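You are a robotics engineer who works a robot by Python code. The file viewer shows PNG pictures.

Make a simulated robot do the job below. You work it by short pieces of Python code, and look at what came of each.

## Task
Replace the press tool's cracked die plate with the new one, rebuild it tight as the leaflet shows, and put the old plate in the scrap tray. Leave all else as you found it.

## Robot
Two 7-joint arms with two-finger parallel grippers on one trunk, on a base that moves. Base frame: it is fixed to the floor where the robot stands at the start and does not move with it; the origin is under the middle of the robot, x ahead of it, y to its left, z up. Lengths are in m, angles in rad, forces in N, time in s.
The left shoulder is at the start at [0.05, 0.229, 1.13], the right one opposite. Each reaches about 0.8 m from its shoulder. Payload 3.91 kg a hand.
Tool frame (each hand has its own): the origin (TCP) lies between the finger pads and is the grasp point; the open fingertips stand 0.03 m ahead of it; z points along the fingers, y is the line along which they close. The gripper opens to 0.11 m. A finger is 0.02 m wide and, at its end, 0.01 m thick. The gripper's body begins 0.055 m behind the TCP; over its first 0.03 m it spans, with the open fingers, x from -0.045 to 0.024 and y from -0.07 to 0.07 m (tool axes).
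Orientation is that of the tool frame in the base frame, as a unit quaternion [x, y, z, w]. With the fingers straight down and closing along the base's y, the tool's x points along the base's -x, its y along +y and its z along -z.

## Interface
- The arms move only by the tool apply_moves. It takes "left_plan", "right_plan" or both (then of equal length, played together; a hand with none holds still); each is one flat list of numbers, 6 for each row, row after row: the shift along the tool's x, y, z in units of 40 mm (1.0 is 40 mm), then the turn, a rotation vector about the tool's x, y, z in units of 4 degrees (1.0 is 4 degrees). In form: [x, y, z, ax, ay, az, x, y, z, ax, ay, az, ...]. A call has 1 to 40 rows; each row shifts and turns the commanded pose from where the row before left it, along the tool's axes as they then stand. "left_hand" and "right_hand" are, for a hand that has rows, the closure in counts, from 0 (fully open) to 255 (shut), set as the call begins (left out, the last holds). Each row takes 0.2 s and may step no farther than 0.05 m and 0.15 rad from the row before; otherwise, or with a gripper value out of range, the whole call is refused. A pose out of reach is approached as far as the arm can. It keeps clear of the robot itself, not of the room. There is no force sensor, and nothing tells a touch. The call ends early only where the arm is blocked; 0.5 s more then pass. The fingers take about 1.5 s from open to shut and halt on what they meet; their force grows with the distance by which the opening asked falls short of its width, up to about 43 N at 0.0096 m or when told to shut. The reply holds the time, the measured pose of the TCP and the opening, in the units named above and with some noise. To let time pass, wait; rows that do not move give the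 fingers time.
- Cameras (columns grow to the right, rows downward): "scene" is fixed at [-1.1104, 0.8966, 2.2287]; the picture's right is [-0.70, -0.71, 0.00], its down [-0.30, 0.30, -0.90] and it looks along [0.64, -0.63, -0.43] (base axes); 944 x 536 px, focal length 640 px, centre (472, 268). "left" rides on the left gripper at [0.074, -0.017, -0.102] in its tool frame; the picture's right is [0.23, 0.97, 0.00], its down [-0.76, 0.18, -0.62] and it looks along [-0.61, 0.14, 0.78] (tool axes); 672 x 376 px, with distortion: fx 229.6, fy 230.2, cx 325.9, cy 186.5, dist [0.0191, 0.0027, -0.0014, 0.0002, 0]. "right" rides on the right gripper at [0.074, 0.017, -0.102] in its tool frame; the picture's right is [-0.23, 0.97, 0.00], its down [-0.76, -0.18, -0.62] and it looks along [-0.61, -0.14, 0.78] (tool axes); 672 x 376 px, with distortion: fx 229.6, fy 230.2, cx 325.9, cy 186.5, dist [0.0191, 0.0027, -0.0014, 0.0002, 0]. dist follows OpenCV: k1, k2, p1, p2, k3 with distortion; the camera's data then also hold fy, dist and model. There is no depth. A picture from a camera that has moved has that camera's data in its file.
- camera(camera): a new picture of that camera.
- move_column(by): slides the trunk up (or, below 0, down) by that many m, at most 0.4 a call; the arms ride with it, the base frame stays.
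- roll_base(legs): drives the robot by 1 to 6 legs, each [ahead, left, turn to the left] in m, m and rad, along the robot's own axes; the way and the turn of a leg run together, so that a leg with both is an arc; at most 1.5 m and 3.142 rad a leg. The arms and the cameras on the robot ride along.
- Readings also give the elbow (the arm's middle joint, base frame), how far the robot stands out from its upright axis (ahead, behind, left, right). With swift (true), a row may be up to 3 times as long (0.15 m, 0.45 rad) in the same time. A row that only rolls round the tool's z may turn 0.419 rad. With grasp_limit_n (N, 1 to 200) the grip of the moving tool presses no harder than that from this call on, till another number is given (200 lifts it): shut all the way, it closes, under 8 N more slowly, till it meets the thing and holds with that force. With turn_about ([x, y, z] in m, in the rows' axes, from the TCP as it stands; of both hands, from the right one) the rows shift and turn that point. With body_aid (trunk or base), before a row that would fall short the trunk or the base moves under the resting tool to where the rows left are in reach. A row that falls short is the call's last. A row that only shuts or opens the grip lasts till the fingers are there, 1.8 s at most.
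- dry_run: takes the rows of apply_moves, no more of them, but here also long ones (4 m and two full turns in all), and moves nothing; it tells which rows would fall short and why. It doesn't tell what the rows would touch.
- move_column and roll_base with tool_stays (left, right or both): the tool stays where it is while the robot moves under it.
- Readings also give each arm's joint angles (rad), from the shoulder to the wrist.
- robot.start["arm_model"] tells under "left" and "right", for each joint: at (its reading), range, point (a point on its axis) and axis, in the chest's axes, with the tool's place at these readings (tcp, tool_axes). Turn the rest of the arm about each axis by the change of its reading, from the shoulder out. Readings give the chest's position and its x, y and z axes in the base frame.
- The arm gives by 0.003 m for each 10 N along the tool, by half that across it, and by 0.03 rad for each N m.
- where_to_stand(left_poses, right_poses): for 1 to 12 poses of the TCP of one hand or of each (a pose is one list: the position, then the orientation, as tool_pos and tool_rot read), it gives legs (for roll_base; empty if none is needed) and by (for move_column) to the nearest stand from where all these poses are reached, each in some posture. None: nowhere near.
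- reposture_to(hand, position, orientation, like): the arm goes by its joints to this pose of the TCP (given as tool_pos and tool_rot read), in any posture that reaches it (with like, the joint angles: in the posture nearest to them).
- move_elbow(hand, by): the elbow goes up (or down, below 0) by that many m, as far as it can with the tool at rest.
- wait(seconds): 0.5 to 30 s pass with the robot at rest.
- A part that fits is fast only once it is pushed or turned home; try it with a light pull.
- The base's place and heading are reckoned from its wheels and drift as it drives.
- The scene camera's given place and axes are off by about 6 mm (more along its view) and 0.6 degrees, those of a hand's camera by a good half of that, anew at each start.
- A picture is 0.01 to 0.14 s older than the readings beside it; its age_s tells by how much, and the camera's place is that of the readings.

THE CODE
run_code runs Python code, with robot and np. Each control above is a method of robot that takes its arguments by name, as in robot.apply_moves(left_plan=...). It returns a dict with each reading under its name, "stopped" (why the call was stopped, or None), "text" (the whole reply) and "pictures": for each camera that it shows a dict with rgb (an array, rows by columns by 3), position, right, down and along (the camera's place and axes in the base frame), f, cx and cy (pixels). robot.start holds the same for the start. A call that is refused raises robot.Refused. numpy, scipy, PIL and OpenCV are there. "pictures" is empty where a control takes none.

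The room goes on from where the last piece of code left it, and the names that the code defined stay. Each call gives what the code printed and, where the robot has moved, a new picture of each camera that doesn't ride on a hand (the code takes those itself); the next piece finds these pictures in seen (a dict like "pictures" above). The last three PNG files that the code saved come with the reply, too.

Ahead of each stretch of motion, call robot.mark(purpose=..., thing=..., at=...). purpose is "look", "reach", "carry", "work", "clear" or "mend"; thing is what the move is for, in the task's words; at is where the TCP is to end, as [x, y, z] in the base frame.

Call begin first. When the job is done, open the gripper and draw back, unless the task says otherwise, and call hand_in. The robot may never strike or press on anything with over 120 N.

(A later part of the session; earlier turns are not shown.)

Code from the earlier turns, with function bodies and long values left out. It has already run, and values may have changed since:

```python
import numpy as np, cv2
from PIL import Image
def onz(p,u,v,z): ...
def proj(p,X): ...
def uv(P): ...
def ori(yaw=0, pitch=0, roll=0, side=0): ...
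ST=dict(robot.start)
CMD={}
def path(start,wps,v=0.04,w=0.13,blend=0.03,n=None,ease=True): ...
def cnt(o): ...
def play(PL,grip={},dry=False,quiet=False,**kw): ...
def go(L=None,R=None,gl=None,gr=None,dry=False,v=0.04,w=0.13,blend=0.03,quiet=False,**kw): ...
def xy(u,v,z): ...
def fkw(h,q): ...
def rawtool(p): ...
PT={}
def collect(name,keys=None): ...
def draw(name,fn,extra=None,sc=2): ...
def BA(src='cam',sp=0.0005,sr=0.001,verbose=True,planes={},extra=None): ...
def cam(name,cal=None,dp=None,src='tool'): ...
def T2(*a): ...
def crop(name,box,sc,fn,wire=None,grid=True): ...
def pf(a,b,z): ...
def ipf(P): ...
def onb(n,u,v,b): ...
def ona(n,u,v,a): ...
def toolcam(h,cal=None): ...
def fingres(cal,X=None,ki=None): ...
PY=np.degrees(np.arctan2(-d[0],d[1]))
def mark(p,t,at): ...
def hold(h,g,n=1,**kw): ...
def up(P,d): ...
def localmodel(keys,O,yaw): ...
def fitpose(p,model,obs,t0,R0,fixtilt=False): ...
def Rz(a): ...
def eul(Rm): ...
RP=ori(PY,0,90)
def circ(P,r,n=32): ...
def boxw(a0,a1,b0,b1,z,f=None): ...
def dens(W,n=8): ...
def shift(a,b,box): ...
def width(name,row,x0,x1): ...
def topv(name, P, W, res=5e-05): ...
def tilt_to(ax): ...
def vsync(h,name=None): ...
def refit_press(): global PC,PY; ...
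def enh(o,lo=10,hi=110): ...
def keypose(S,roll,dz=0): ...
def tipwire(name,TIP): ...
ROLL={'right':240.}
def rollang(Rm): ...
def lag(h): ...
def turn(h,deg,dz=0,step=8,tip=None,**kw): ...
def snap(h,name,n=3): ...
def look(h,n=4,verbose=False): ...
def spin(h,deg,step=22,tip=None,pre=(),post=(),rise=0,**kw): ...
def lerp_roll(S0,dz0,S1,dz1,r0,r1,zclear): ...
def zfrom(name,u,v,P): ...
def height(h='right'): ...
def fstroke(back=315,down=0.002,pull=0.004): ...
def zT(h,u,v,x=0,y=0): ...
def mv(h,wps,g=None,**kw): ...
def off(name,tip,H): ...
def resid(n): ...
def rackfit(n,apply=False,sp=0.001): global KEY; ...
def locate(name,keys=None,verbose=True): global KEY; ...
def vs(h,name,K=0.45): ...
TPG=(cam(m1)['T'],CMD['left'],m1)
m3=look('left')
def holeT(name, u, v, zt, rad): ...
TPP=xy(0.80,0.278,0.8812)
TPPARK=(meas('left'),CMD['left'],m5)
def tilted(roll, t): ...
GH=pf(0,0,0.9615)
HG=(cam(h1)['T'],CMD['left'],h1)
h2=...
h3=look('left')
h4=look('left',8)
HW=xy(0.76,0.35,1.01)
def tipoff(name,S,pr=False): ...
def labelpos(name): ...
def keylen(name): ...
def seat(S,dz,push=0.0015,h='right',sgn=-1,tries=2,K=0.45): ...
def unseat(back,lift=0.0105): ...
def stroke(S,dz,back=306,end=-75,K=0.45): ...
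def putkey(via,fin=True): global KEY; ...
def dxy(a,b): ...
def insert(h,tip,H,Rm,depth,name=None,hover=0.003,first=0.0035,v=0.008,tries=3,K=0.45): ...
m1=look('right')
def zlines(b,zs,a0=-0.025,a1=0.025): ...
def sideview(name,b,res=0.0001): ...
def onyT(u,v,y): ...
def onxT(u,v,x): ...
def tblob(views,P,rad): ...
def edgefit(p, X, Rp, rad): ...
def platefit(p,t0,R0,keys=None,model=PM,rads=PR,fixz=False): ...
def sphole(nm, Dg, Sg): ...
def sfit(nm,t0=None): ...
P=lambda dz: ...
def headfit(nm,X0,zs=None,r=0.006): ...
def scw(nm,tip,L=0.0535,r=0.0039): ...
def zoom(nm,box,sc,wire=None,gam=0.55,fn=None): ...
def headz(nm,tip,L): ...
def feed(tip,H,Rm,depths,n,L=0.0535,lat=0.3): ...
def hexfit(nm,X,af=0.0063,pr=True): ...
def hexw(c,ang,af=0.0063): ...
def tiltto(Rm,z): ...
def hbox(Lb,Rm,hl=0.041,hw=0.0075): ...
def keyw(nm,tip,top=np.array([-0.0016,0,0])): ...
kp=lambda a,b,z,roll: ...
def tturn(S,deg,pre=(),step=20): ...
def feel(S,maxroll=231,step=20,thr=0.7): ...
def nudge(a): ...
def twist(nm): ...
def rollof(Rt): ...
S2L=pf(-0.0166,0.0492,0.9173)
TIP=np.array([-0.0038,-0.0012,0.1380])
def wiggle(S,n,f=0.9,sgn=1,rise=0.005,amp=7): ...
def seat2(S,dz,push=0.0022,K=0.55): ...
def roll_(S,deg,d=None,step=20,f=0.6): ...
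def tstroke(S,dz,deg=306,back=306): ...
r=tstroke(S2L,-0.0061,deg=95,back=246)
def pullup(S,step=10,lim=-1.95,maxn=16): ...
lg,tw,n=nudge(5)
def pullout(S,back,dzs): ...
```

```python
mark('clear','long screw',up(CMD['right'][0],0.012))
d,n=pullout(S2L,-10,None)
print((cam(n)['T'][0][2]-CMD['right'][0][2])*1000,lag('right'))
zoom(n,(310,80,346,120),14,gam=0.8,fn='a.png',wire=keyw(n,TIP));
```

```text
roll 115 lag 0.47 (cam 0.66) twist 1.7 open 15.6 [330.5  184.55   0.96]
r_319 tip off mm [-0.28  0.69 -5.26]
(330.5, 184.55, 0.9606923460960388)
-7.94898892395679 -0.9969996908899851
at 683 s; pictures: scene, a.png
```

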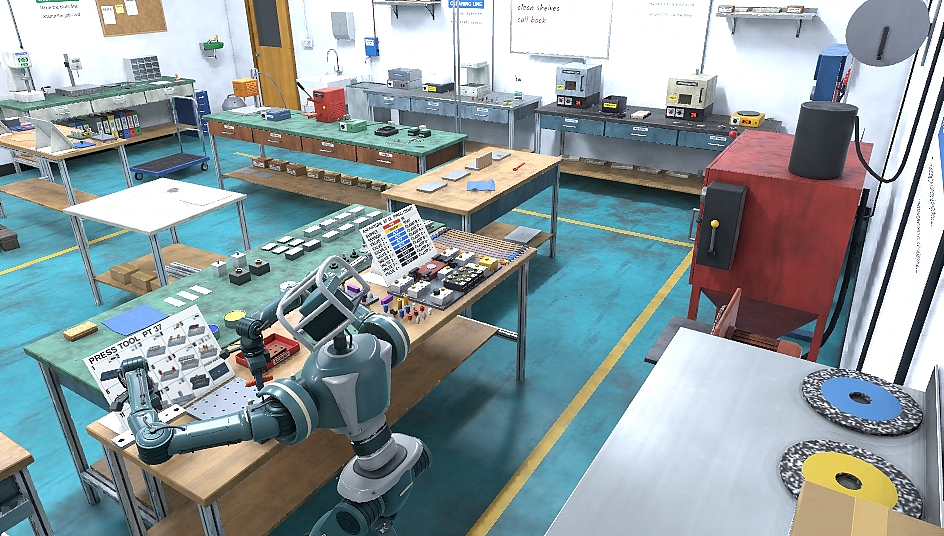

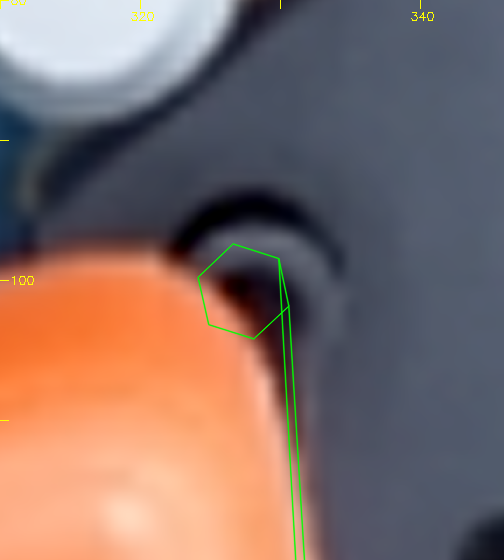

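```python
for i in range(4):
    lg,tw,n=nudge(-3);d=tipoff(n,S2L,True)
    if d[2]>-1: break
```

```text
roll 112 lag -0.04 (cam -0.03) twist 1.5 open 15.6 [330.5  184.55   0.97]
r_320 tip off mm [-0.42  0.44 -5.59]
roll 109 lag -0.06 (cam -0.07) twist 1.5 open 15.6 [330.5  184.55   0.96]
r_321 tip off mm [-0.36  0.44 -4.85]
roll 106 lag 0.02 (cam 0.05) twist 1.4 open 15.6 [330.5  184.55   0.95]
r_322 tip off mm [2.03 1.69 4.2 ]
at 685 s; pictures: scene
```

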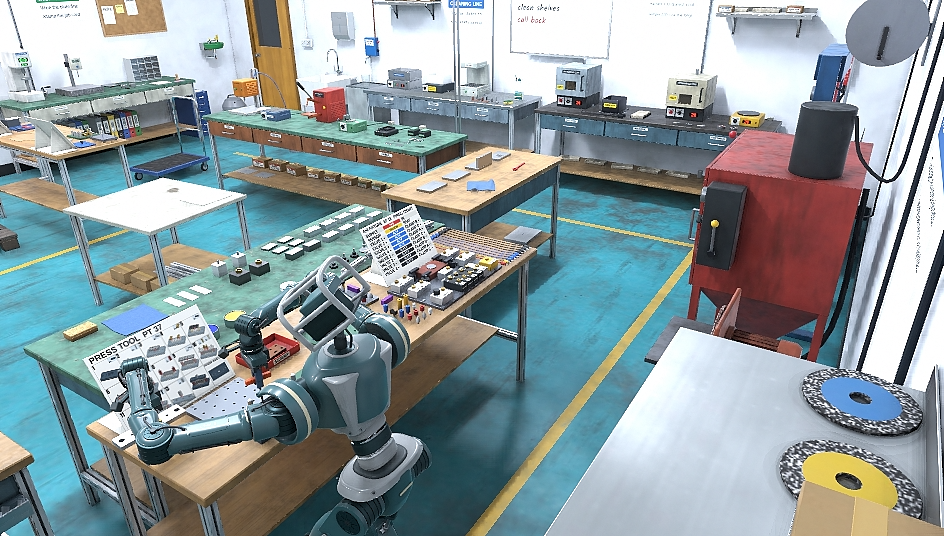

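```python
vs('right',n,0.6)
KW=xy(0.68,-0.43,1.11);RKW=ori(PY,0,0)
mark('clear','hex key',KW)
go(R=[keypose(up(S2L,0.018),106)+(0.012,),keypose(pf(0.012,0.02,0.945),95),keypose(pf(0.04,-0.015,0.95),75)],blend=0.01,quiet=True);ROLL['right']=75
h0=look('right',24,verbose=True);vs('right',h0,0.5)
o=[]
for X in (pf(0.0161,-0.049,0.9178),pf(-0.0161,0.0492,0.9178)):
    c,ang=hexfit(h0,X);u,v=np.round(proj(cam(h0),c)[0]).astype(int)
    o.append(np.vstack([zoom(h0,(u-12,v-12,u+12,v+12),11),zoom(h0,(u-12,v-12,u+12,v+12),11,wire=[hexw(c,ang),circ(c,0.006)])]))
Image.fromarray(np.hstack(o)).save('a.png');crop(h0,(200,0,460,200),4,'b.png')
print(uv(PT['k10']),uv(PT['k11']),ST['left_joint angles'])
for roll in (90,45,0):
    print(roll);go(L=[(pf(0,0,1.07),RP),(np.r_[PT['k11'][:2],0.99],ori(PY,0,roll)),(np.r_[PT['k11'][:2],0.905],ori(PY,0,roll))],dry=True)
```

```text
r_323 rack/grey 0 12 dp [ 1.32  0.8  -0.04] [ 0.    0.01 -0.07] rack [0. 0.] rms 0.04 
r_323 centre [ 13.82 -44.86 917.8 ] corner angle 17.2 (fit 46.2) amp 0.18
r_323 centre [-15.89  49.39 917.8 ] corner angle 19.1 (fit 19.4) amp 0.07
[ 0.632  -0.1583  0.8707] [ 0.6344 -0.2002  0.8707] [1.627, 1.026, -1.417, 1.536, 1.593, -1.775, -1.136]
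90
18 rows: left hand would fall short: row 7, 8, 9, 10, 11, 12, 13, 14, 15, 16 (row 7: the arm would meet the other arm; short by 0.026 m and 0.0 rad; the last pose is in reach with the trunk moved by 0.05 m; with body_aid the robot looks for a place from which the rows are in reach)
45
19 rows: left hand would fall short: row 7, 8, 9, 10, 11, 12, 13, 14, 15, 16, 17, 18, 19 (row 7: the arm would meet the other arm; short by 0.016 m and 0.0 rad; the last pose is in reach with the trunk moved by 0.05 m; with body_aid the robot looks for a place from which the rows are in reach)
0
25 rows: left hand would fall short: row 7, 8, 9, 10, 11, 12, 13, 14, 15, 16, 17, 18, 19, 20, 21, 22, 23, 24, 25 (row 7: the arm would meet the other arm; short by 0.02 m and 0.0 rad; the last pose is in reach with the trunk moved by 0.1 m; with body_aid the robot looks for a place from which the rows are in reach)
at 686 s; pictures: scene, a.png, b.png
```

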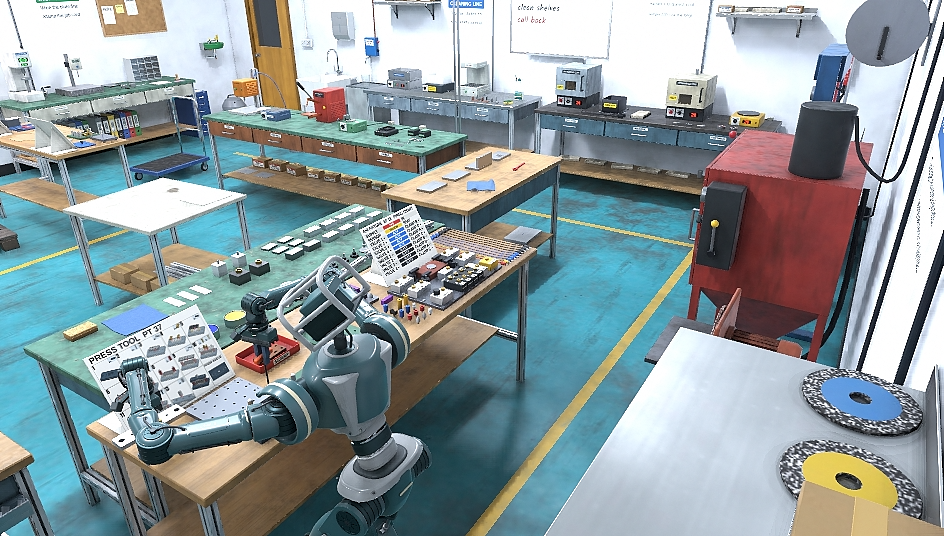

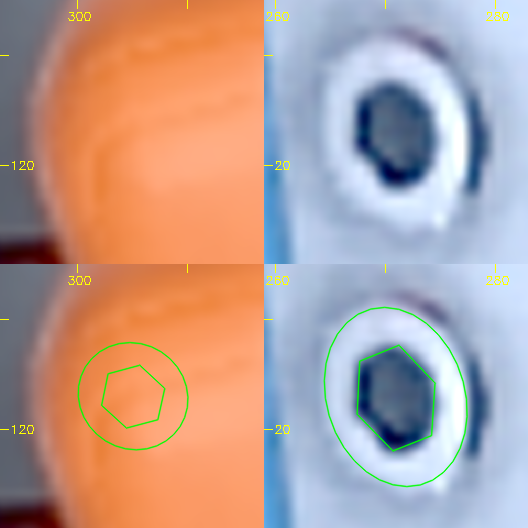

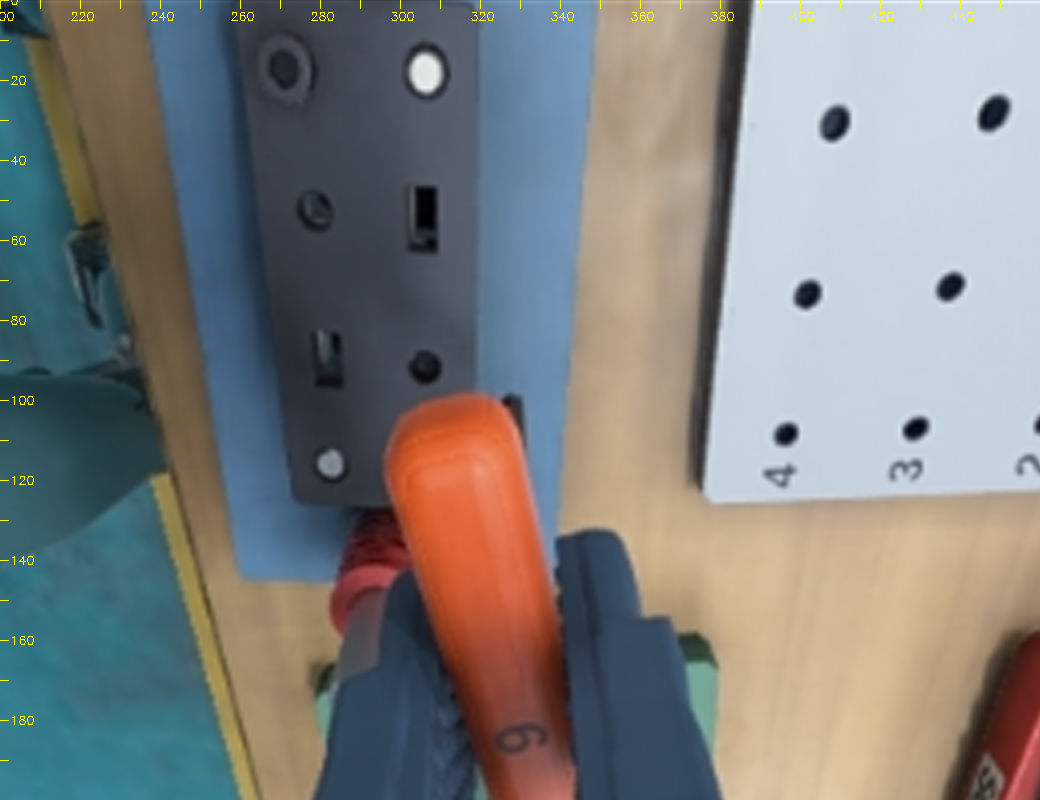

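```python
Image.fromarray(np.hstack([zoom(h0,(318,90,338,114),22,gam=0.8),zoom(h0,(318,90,338,114),22,gam=0.8,wire=keyw(h0,np.array([-0.0052,-0.0008,0.1375])))])).save('b.png')
print(HG[0][0],ipf(HG[0][0]),np.round(eul(HG[0][1]),2),ipf(HG[1][0]),HG[2],h2,h3,h4)
for nm in (HG[2],h2,h3,h4): print(nm,(ipf(cam(nm)['T'][0])*1000).round(2),np.round(eul(cam(nm)['T'][1]),2))
mark('carry','punch holder',GH)
Rw=[keypose(pf(0.06,-0.06,0.965),60),keypose(pf(0.075,-0.2,0.975),30),(KW,RKW)]
Lw=[(up(HW,0.03),RP),(xy(0.665,0.17,1.075),RP),(pf(0.005,0.03,1.078),RP),(pf(0,0,1.07),RP)]
PRr=path(CMD['right'],Rw,0.04,0.13,0.02);PLl=path(CMD['left'],Lw,0.035,0.13,0.02)
PLl=[CMD['left']]*4+list(PLl);print(len(PRr),len(PLl))
m=max(len(PRr),len(PLl))
print([round(np.linalg.norm(PRr[min(i,len(PRr)-1)][0][:2]-PLl[min(i,len(PLl)-1)][0][:2]),2) for i in range(m)])
play({'left':PLl,'right':PRr},dry=True)
```

```text
[0.5861 0.1577 0.9604] [-0.0001 -0.0008  0.9604] [-179.85   -0.03   99.18] [-0.0003 -0.0004  0.9611] l_73 l_75 l_77 l_78
l_73 [ -0.07  -0.78 960.4 ] [-179.85   -0.03   99.18]
l_75 [ -0.48  -0.33 965.44] [-179.76    0.09   99.15]
l_77 [  0.17  -0.36 987.82] [-179.76    0.02   99.18]
l_78 [   0.72   -0.42 1069.97] [-179.84    0.01   99.17]
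14 17
[np.float64(0.37), np.float64(0.39), np.float64(0.42), np.float64(0.45), np.float64(0.48), np.float64(0.49), np.float64(0.49), np.float64(0.5), np.float64(0.51), np.float64(0.51), np.float64(0.52), np.float64(0.53), np.float64(0.54), np.float64(0.53), np.float64(0.5), np.float64(0.47), np.float64(0.45)]
17 rows: every row is in reach
at 686 s; pictures: scene, b.png
```

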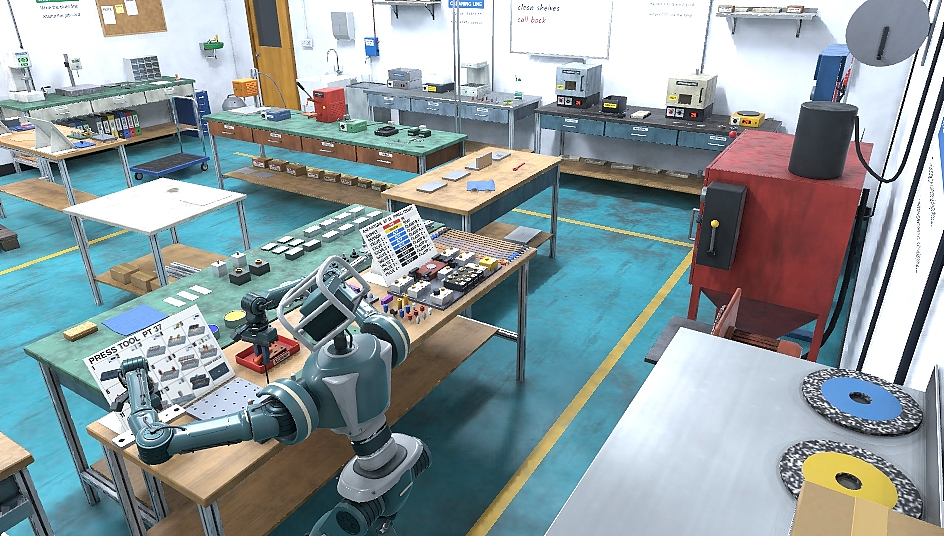

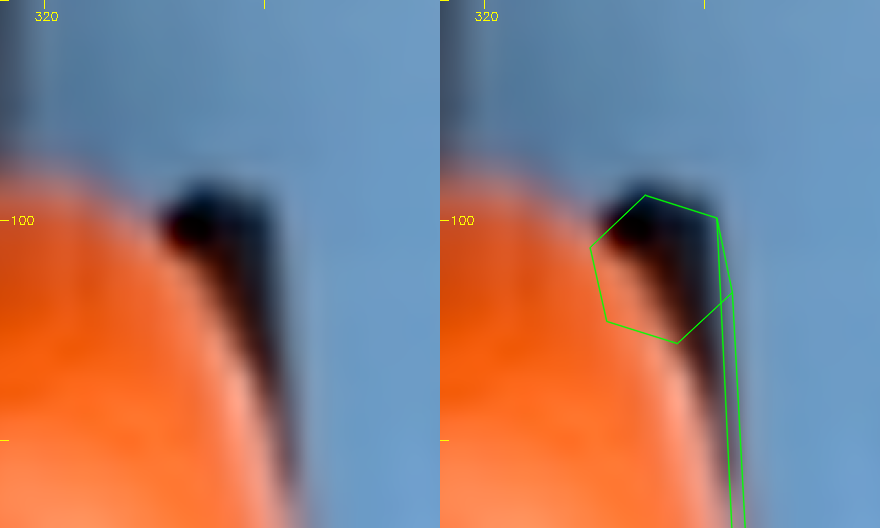

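```python
TIP=np.array([-0.0041,-0.0009,0.1380])
play({'left':PLl,'right':PRr});ROLL['right']=0
i1=look('left',8,verbose=True);print((ipf(cam(i1)['T'][0])*1000).round(2),np.round(eul(cam(i1)['T'][1]),2))
a=crop(i1,(180,0,480,240),3,None);b=crop(h4,(180,0,480,240),3,None)
Image.fromarray(np.hstack([a,b])).save('a.png')
print(shift(h4,i1,(290,60,370,130)),shift(HG[2],i1,(290,60,370,130)))
```

```text
left t=691.0 pos [0.5854 0.1599 1.0682] err mm [-0.6  1.4 -1.8] rot err deg [-0.01  0.16 -0.04] open 0.0559 q [ 1.86  0.38 -1.43  1.95  1.92 -1.7  -0.04]
right t=691.0 pos [ 0.7615 -0.2605  1.1088] err mm [ 0.4  0.2 -1.2] rot err deg [ 0.2   0.36 -0.15] open 0.0151 q [ 1.96  1.26 -1.49  1.64 -1.4   2.01 -2.63]
l_324 rack/grey 0 16 dp [ 0.29 -0.28 -1.09] [-0.03 -0.01  0.03] rack [0. 0.] rms 0.05 
[  -0.13    1.2  1067.11] [-179.84    0.02   99.2 ]
[ 0.02 -0.01] [ 0.17 -0.15]
at 691 s; pictures: scene, a.png
```

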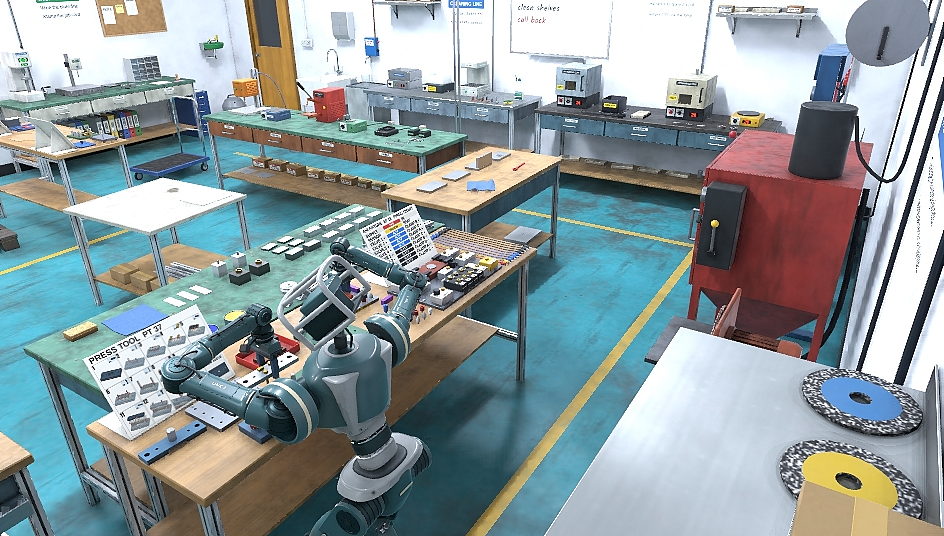

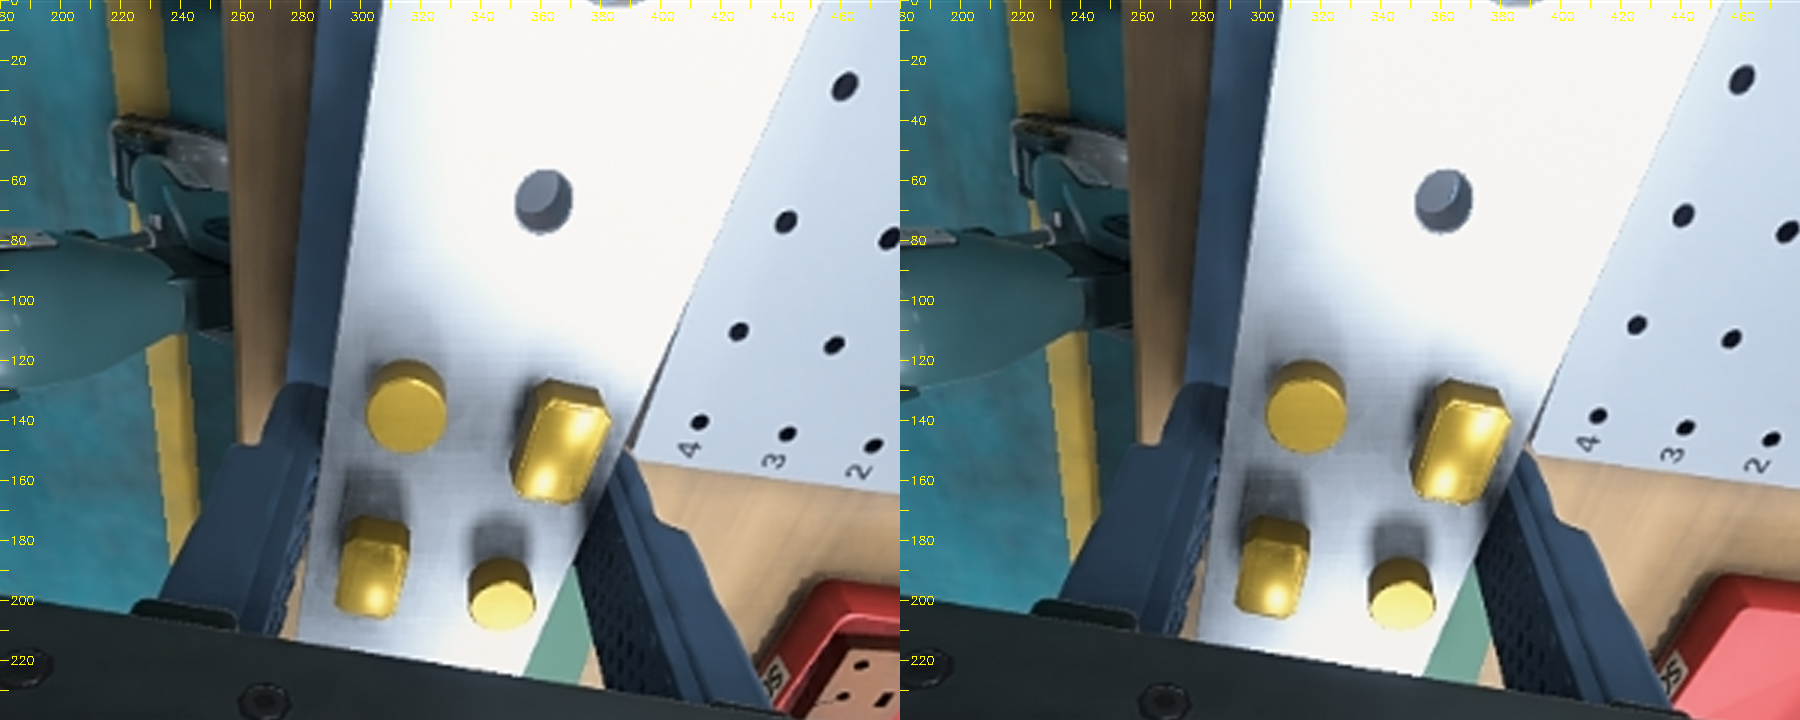

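```python
T,Rt=cam(HG[2])['T'];tipH=Rt.T@(pf(0,-0.0001,0.935)-T);print(tipH)
RH=Rt.copy();HP=pf(0,0.0001,0.984)
ok,i2=insert('left',tipH,HP,RH,0.005,name=i1,K=0.65,first=0.0055,hover=0.004)
print(ok,np.round(eul(cam(i2)['T'][1]),2),shift(h4,i2,(290,60,370,130)),(cam(i2)['T'][0][2]-CMD['left'][0][2])*1000)
crop(i2,(180,0,480,240),3,'a.png');
```

```text
[0.0007 0.0001 0.0254]
l_324 off mm [-0.07  1.76 57.71]
l_325 off mm [ 1.18 -0.62  4.77]
l_326 off mm [-0.44  0.43 -5.62]
True [-179.76    0.07   99.17] [0.06 0.01] -0.11679511681572663
at 694 s; pictures: scene, a.png
```

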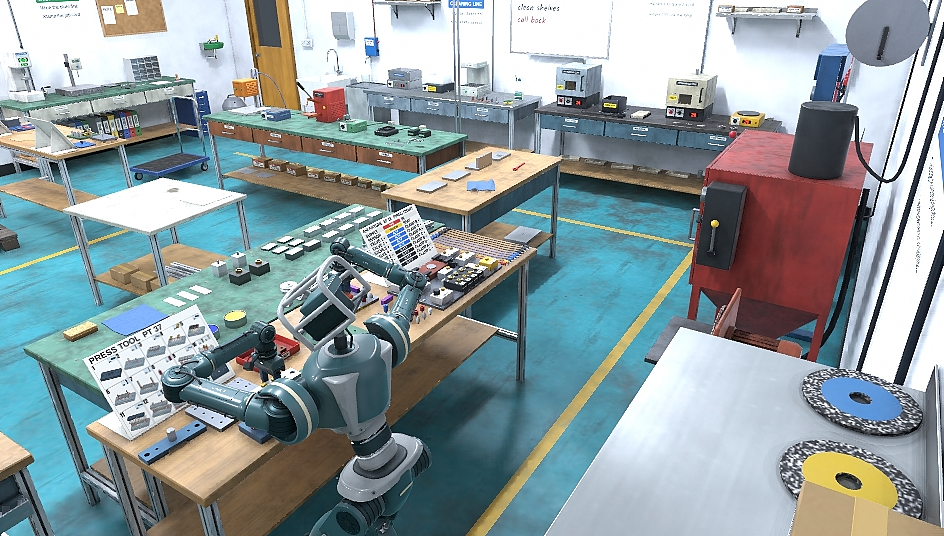

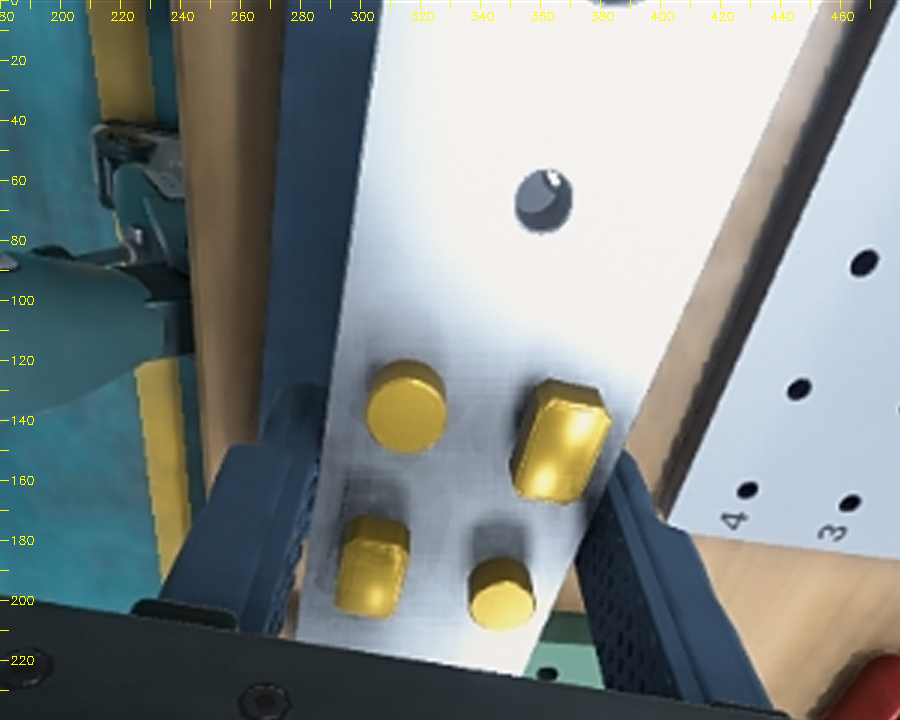

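```python
PB={'r1':(298,116,332,154),'q1':(346,122,388,170),'q2':(288,168,320,208),'r2':(332,182,362,212)}
def punches(n): return {k:tuple(np.round(shift(h4,n,b),1)) for k,b in PB.items()}
n=i2;d=off(n,tipH,HP)
for dd in (24,40,49.6):
    p0,Q=CMD['left'];mv('left',[(up(p0-dxy(d[0],d[1])/1000*0.4,(-dd-d[2])/1000),Q,0.008 if dd<30 else 0.005)],blend=0,quiet=True)
    n=look('left');d=off(n,tipH,HP);pu=punches(n);print('  ',{k:[float(x) for x in v] for k,v in pu.items()},'press %.1f'%((cam(n)['T'][0][2]-CMD['left'][0][2])*1000),np.round(eul(cam(n)['T'][1]),2))
    if d[2]>-dd+3 or max(abs(np.array(list(pu.values()))).ravel())>1.2: break
i3=n
a=crop(i3,(180,0,480,240),3,None);b=crop(HG[2],(180,0,480,240),3,None)
Image.fromarray(np.hstack([a,b])).save('a.png')
```

```text
l_326 off mm [-0.44  0.43 -5.62]
l_327 off mm [  0.1   -0.62 -24.82]
   {'r1': [-0.1, -0.2], 'q1': [-0.0, -0.0], 'q2': [-0.2, -0.6], 'r2': [-0.1, -0.0]} press -0.9 [-179.84   -0.     99.22]
l_328 off mm [ -0.68  -0.36 -39.44]
   {'r1': [-0.1, -0.2], 'q1': [-0.0, -0.0], 'q2': [-0.2, -0.7], 'r2': [-0.1, 0.0]} press -0.4 [-179.83    0.01   99.2 ]
l_329 off mm [  0.14   0.22 -48.48]
   {'r1': [-0.1, -0.2], 'q1': [0.0, -0.2], 'q2': [-0.3, -0.8], 'r2': [-0.1, -0.1]} press 0.7 [-179.78   -0.1    99.26]
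at 698 s; pictures: scene, a.png
```

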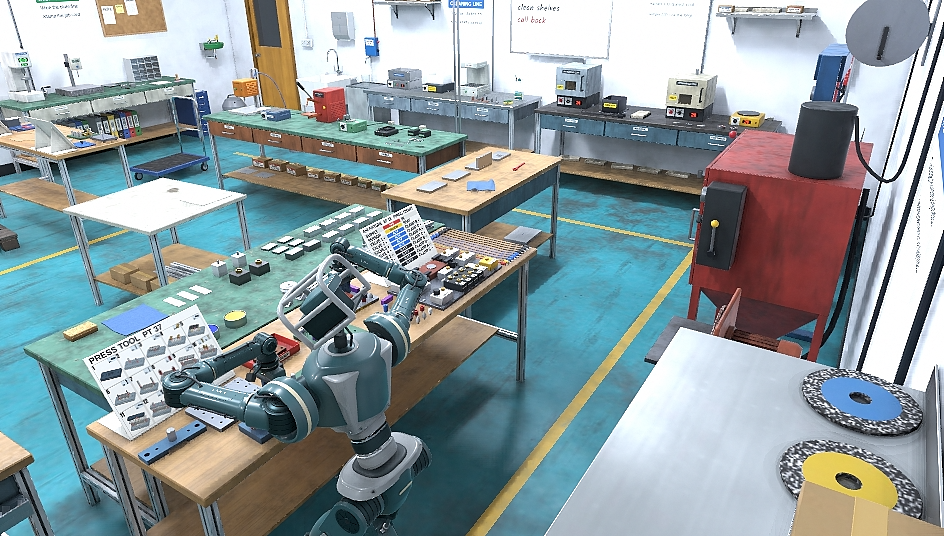

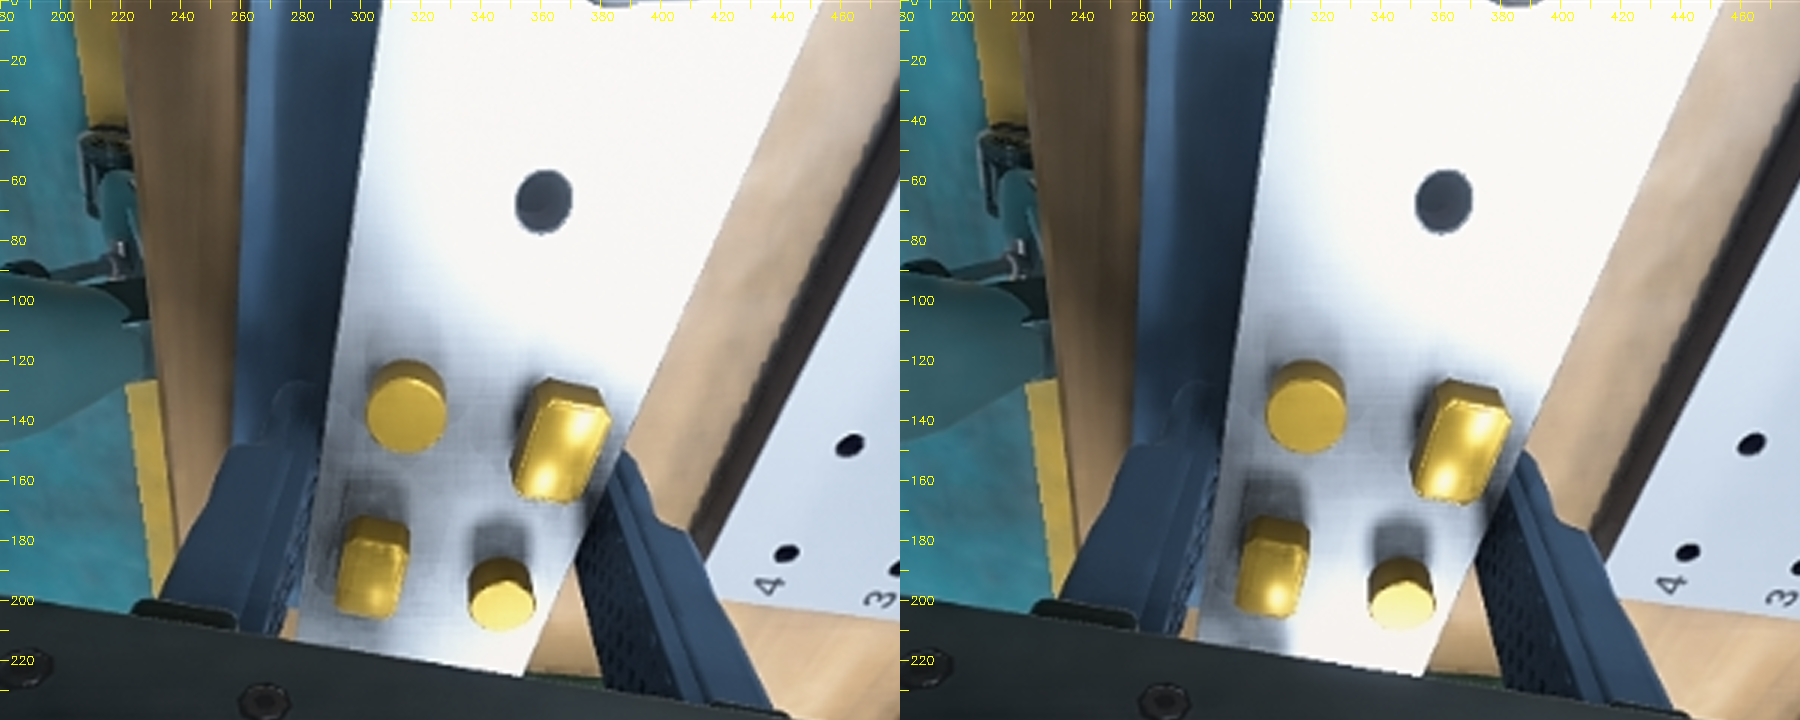

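```python
p0,Q=CMD['left'];mv('left',[(up(p0,-0.002),Q,0.003)],quiet=True)
i4=look('left');off(i4,tipH,HP)
mark('clear','punch holder',up(p0,0.06))
p0,Q=CMD['left']
play({'left':[(p0,Q),(p0,Q),(p0,Q),(up(p0,0.006),Q),(up(p0,0.02),Q)]},{'left':cnt(0.078)},quiet=True)
i5=look('left',8);vs('left',i5,0.7)
print(TPPARK[0][0],TPPARK[1][0],TPPARK[2],TPG)
mark('reach','top plate',TPP)
W=[(pf(0.01,0.005,1.02),RP),(xy(0.70,0.13,1.04),RP),(up(TPP,0.09)+dxy(-0.01,-0.015),RP),(up(TPP,0.045),RP,0.025)]
go(L=W,blend=0.025)
j1=look('left',8,verbose=True)
a=crop(i5,(180,0,480,240),2.6,None);b=crop(j1,(180,0,480,240),2.6,None);c=crop(TPPARK[2],(180,0,480,240),2.6,None);e=crop(m1,(180,0,480,240),2.6,None)
Image.fromarray(np.vstack([np.hstack([a,b]),np.hstack([c,e])])).save('a.png')
for nm in (j1,TPPARK[2],m1,m3): print(nm,(ipf(cam(nm)['T'][0])*1000).round(2),np.round(eul(cam(nm)['T'][1]),2))
```

```text
l_330 off mm [ -0.     0.09 -48.72]
[0.7108 0.4549 0.8808] [0.7138 0.4558 0.8804] l_70 ((array([0.5859, 0.1593, 0.9808]), array([[-0.1593,  0.9872, -0.0002],
       [ 0.9872,  0.1593, -0.0005],
       [-0.0005, -0.0003, -1.    ]])), (array([0.5864, 0.1588, 0.9813]), array([[-0.16  ,  0.9871,  0.0007],
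       [ 0.9871,  0.16  , -0.0002],
       [-0.0003,  0.0007, -1.    ]])), 'l_64')
left t=703.1 pos [0.7156 0.455  0.9245] err mm [ 1.8 -0.8 -1.7] rot err deg [0.15 0.17 0.03] open 0.0777 q [ 1.59  0.8  -1.62  1.42  1.59 -1.54 -1.04]
no holes seen in l_332
l_332 [175.38 271.98 924.5 ] [-179.85   -0.17   99.24]
l_70 [170.63 272.65 880.8 ] [-179.99    0.16   99.08]
r_149 [-16.22  48.24 943.74] [-179.99   -0.02   99.42]
l_67 [  -0.9     1.45 1037.64] [-179.91    0.06   99.14]
at 703 s; pictures: scene, a.png
```

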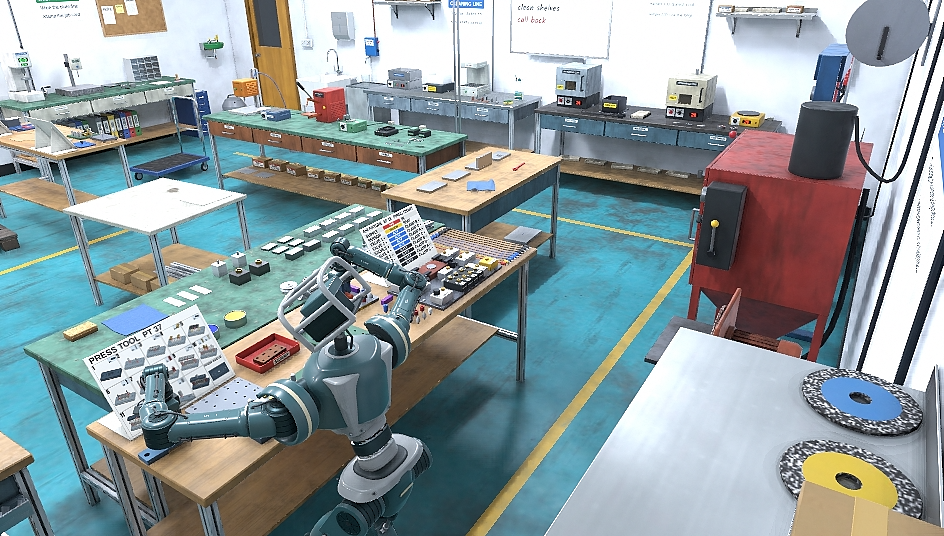

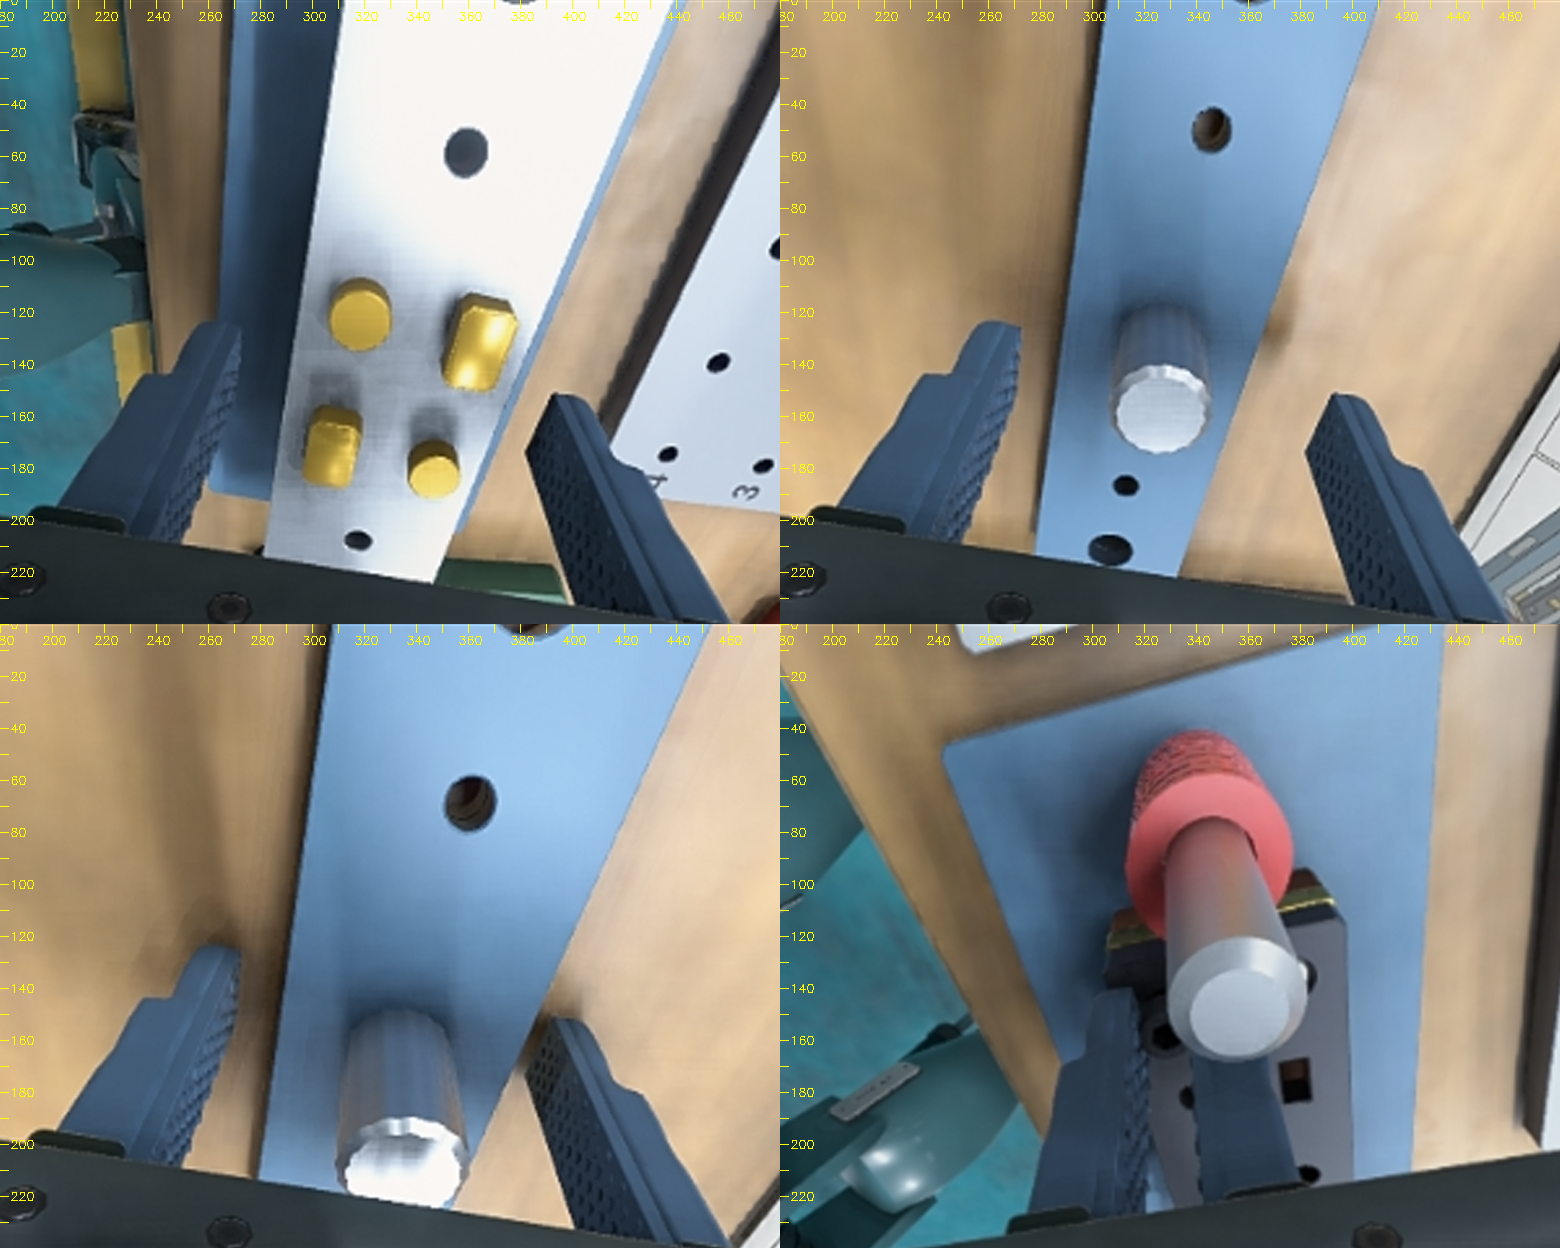

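```python
p=cam(j1);T,Rt=p['T']
for z in (0.8645,0.8655,0.8665):
    A_=edgefit(p,onz(p,345.9,50.2,z),np.eye(3),0.0044);B_=edgefit(p,onz(p,313,186.5,z),np.eye(3),0.0044);C_=edgefit(p,onz(p,306.8,211.5,z),np.eye(3),0.0082)
    c=(A_[0]+B_[0])/2;print(z,'pitch',np.linalg.norm(A_[0]-B_[0]).round(5),'dia',round(A_[1]*2000,2),round(B_[1]*2000,2),round(C_[1]*2000,2),'rel TCP',((ipf(c)-ipf(T))*1000).round(2),'yaw',np.degrees(np.arctan2(*(A_[0]-B_[0])[[1,0]]))-90,'pillar hole',np.linalg.norm(C_[0]-c))
p=cam('l_64');T,Rt=p['T'];A_=edgefit(p,pf(0,0.054,0.9666),np.eye(3),0.0044);print(ipf(A_[0]),A_[1:],ipf(T))
p=cam(i5);T,Rt=p['T']
for b in (0.054,-0.054): A_=edgefit(p,pf(0,b,0.948),np.eye(3),0.004);print('holder hole',ipf(A_[0]),A_[1:])
```

```text
0.8645 pitch 0.10925 dia 9.19 8.88 16.78 rel TCP [ -3.4  -0.1 -60. ] yaw 9.365398063114156 pillar hole 0.08695178690800284
0.8655 pitch 0.10859 dia 9.12 8.88 16.72 rel TCP [ -3.51   0.35 -59.  ] yaw 9.346342845183301 pillar hole 0.08650270054132243
0.8665 pitch 0.10797 dia 9.1 8.84 16.58 rel TCP [ -3.57   0.77 -58.  ] yaw 9.361646840667945 pillar hole 0.08587287457206827
[0.0005 0.0541 0.9666] (np.float64(0.00448034645236129), np.float64(0.042882641570917285)) [0.     0.0009 0.9808]
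holder hole [0.0004 0.0546 0.948 ] (np.float64(0.004233285075834834), np.float64(0.06988354065684385))
holder hole [ 0.0004 -0.0534  0.948 ] (np.float64(0.0040757822767257925), np.float64(0.044155134700059266))
at 703 s; pictures: none, as the robot has not moved
```

```python
p0,Q=CMD['left'];G=up(p0+dxy(-0.0036,0.0008),-0.0422);RG_=ori(9.3,0,90)
mark('reach','top plate',G)
mv('left',[(up(G,0.02),RG_,0.02),(G,RG_,0.012)],blend=0.005,quiet=True)
hold('left',255)
j2=look('left',8)
def tphole(nm):
    p=cam(nm);T,Rt=p['T'];A_=edgefit(p,T+Rt@np.array([0.054,0,0.0155]),Rt@np.diag([1,-1,-1.]),0.0044);return (Rt.T@(A_[0]-T)*1000).round(2),round(A_[1]*2000,2)
print(tphole(j2),tphole('l_64'),tphole('l_67'))
a=crop(j2,(180,0,480,240),2.6,None);b=crop('l_64',(180,0,480,240),2.6,None)
Image.fromarray(np.hstack([a,b])).save('a.png')
```

```text
left t=705.5 pos [0.7122 0.4563 0.8839] err mm [ 2.1  0.3 -0.1] rot err deg [ 0.01 -0.16 -0.06] open 0.0557 q [ 1.49  0.82 -1.63  1.42  1.53 -1.44 -1.04]
no holes seen in l_333
(array([53.07,  0.11, 15.5 ]), np.float64(9.11)) (array([53.02,  0.71, 15.5 ]), np.float64(9.02)) (array([53.03,  0.74, 15.5 ]), np.float64(9.06))
at 706 s; pictures: scene, a.png
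```

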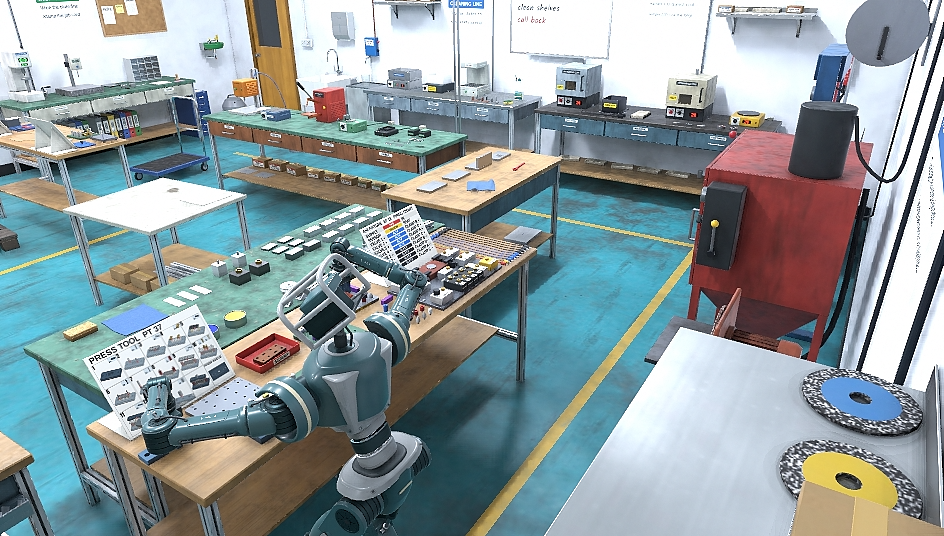

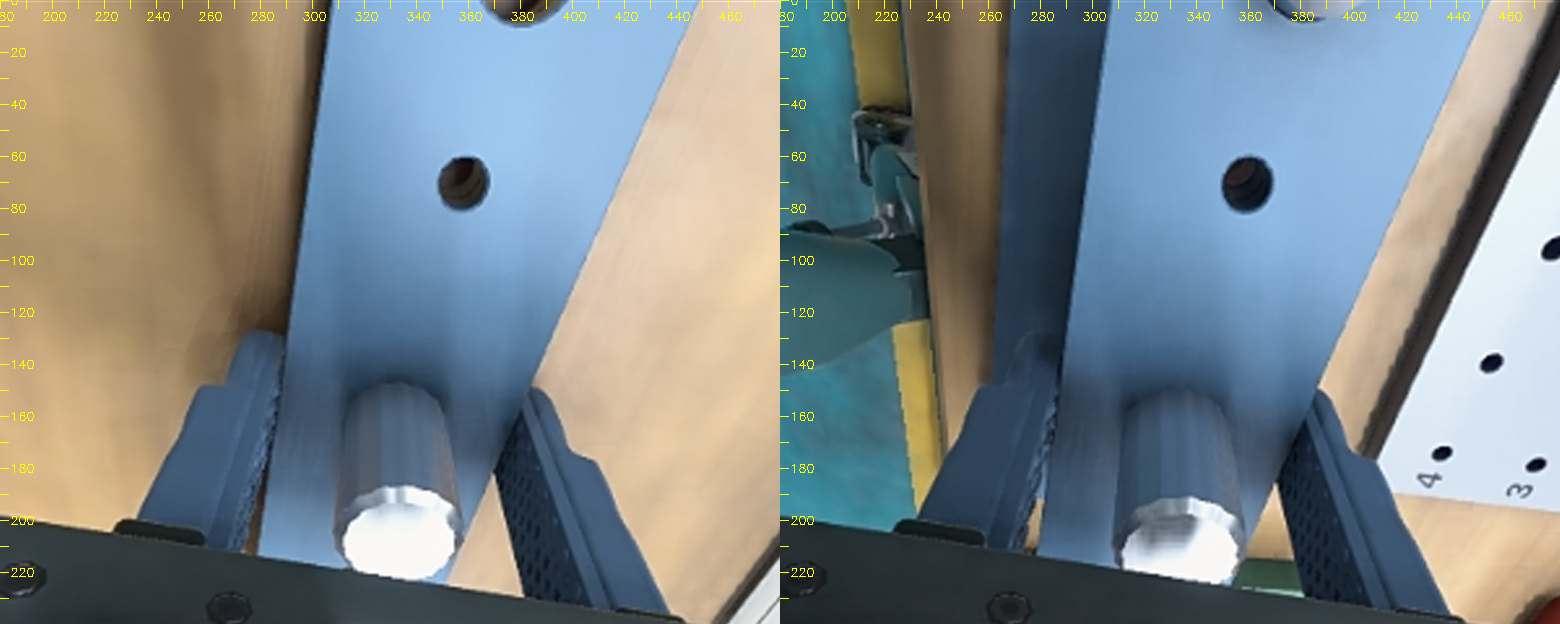

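```python
tipT=np.array([-0.0012,0.0002,0.0356]);RTp=ori(9.18,0,90)
mark('carry','top plate',up(HP,-0.036)-RTp@tipT)
p0,Q=CMD['left']
W=[(up(p0,0.02),Q,0.01),(up(p0,0.09)+dxy(-0.02,-0.02),RTp,0.03),(pf(0.09,0.14,1.045),RTp),(pf(0.008,0.012,1.045),RTp),(up(HP,0.008)-RTp@tipT,RTp,0.012)]
mv('left',W,blend=0.015,v=0.035)
j3=look('left',8,verbose=True);print(tphole(j3),shift(j2,j3,(305,140,360,215)),shift('l_64',j3,(305,140,360,215)));off(j3,tipT,HP);print(np.round(eul(cam(j3)['T'][1]),2))
a=crop(j3,(180,0,480,240),2.6,None);b=crop('l_67',(180,0,480,240),2.6,None)
Image.fromarray(np.hstack([a,b])).save('a.png')
```

```text
left t=709.2 pos [0.5868 0.1605 1.027 ] err mm [ 1.2  0.8 -0.6] rot err deg [ 0.07  0.09 -0.1 ] open 0.0557 q [ 1.79  0.39 -1.5   2.    1.82 -1.62 -0.03]
l_334 rack/grey 1 16 dp [ 0.3   0.72 -1.29] [-0.03  0.05  0.13] rack [-0.2  -0.13] rms 0.05 
(array([53.03,  0.04, 15.5 ]), np.float64(8.96)) [0.12 0.27] [-0.96 -4.35]
l_334 off mm [1.64 1.3  6.1 ]
[-179.87   -0.07   99.21]
at 709 s; pictures: scene, a.png
```

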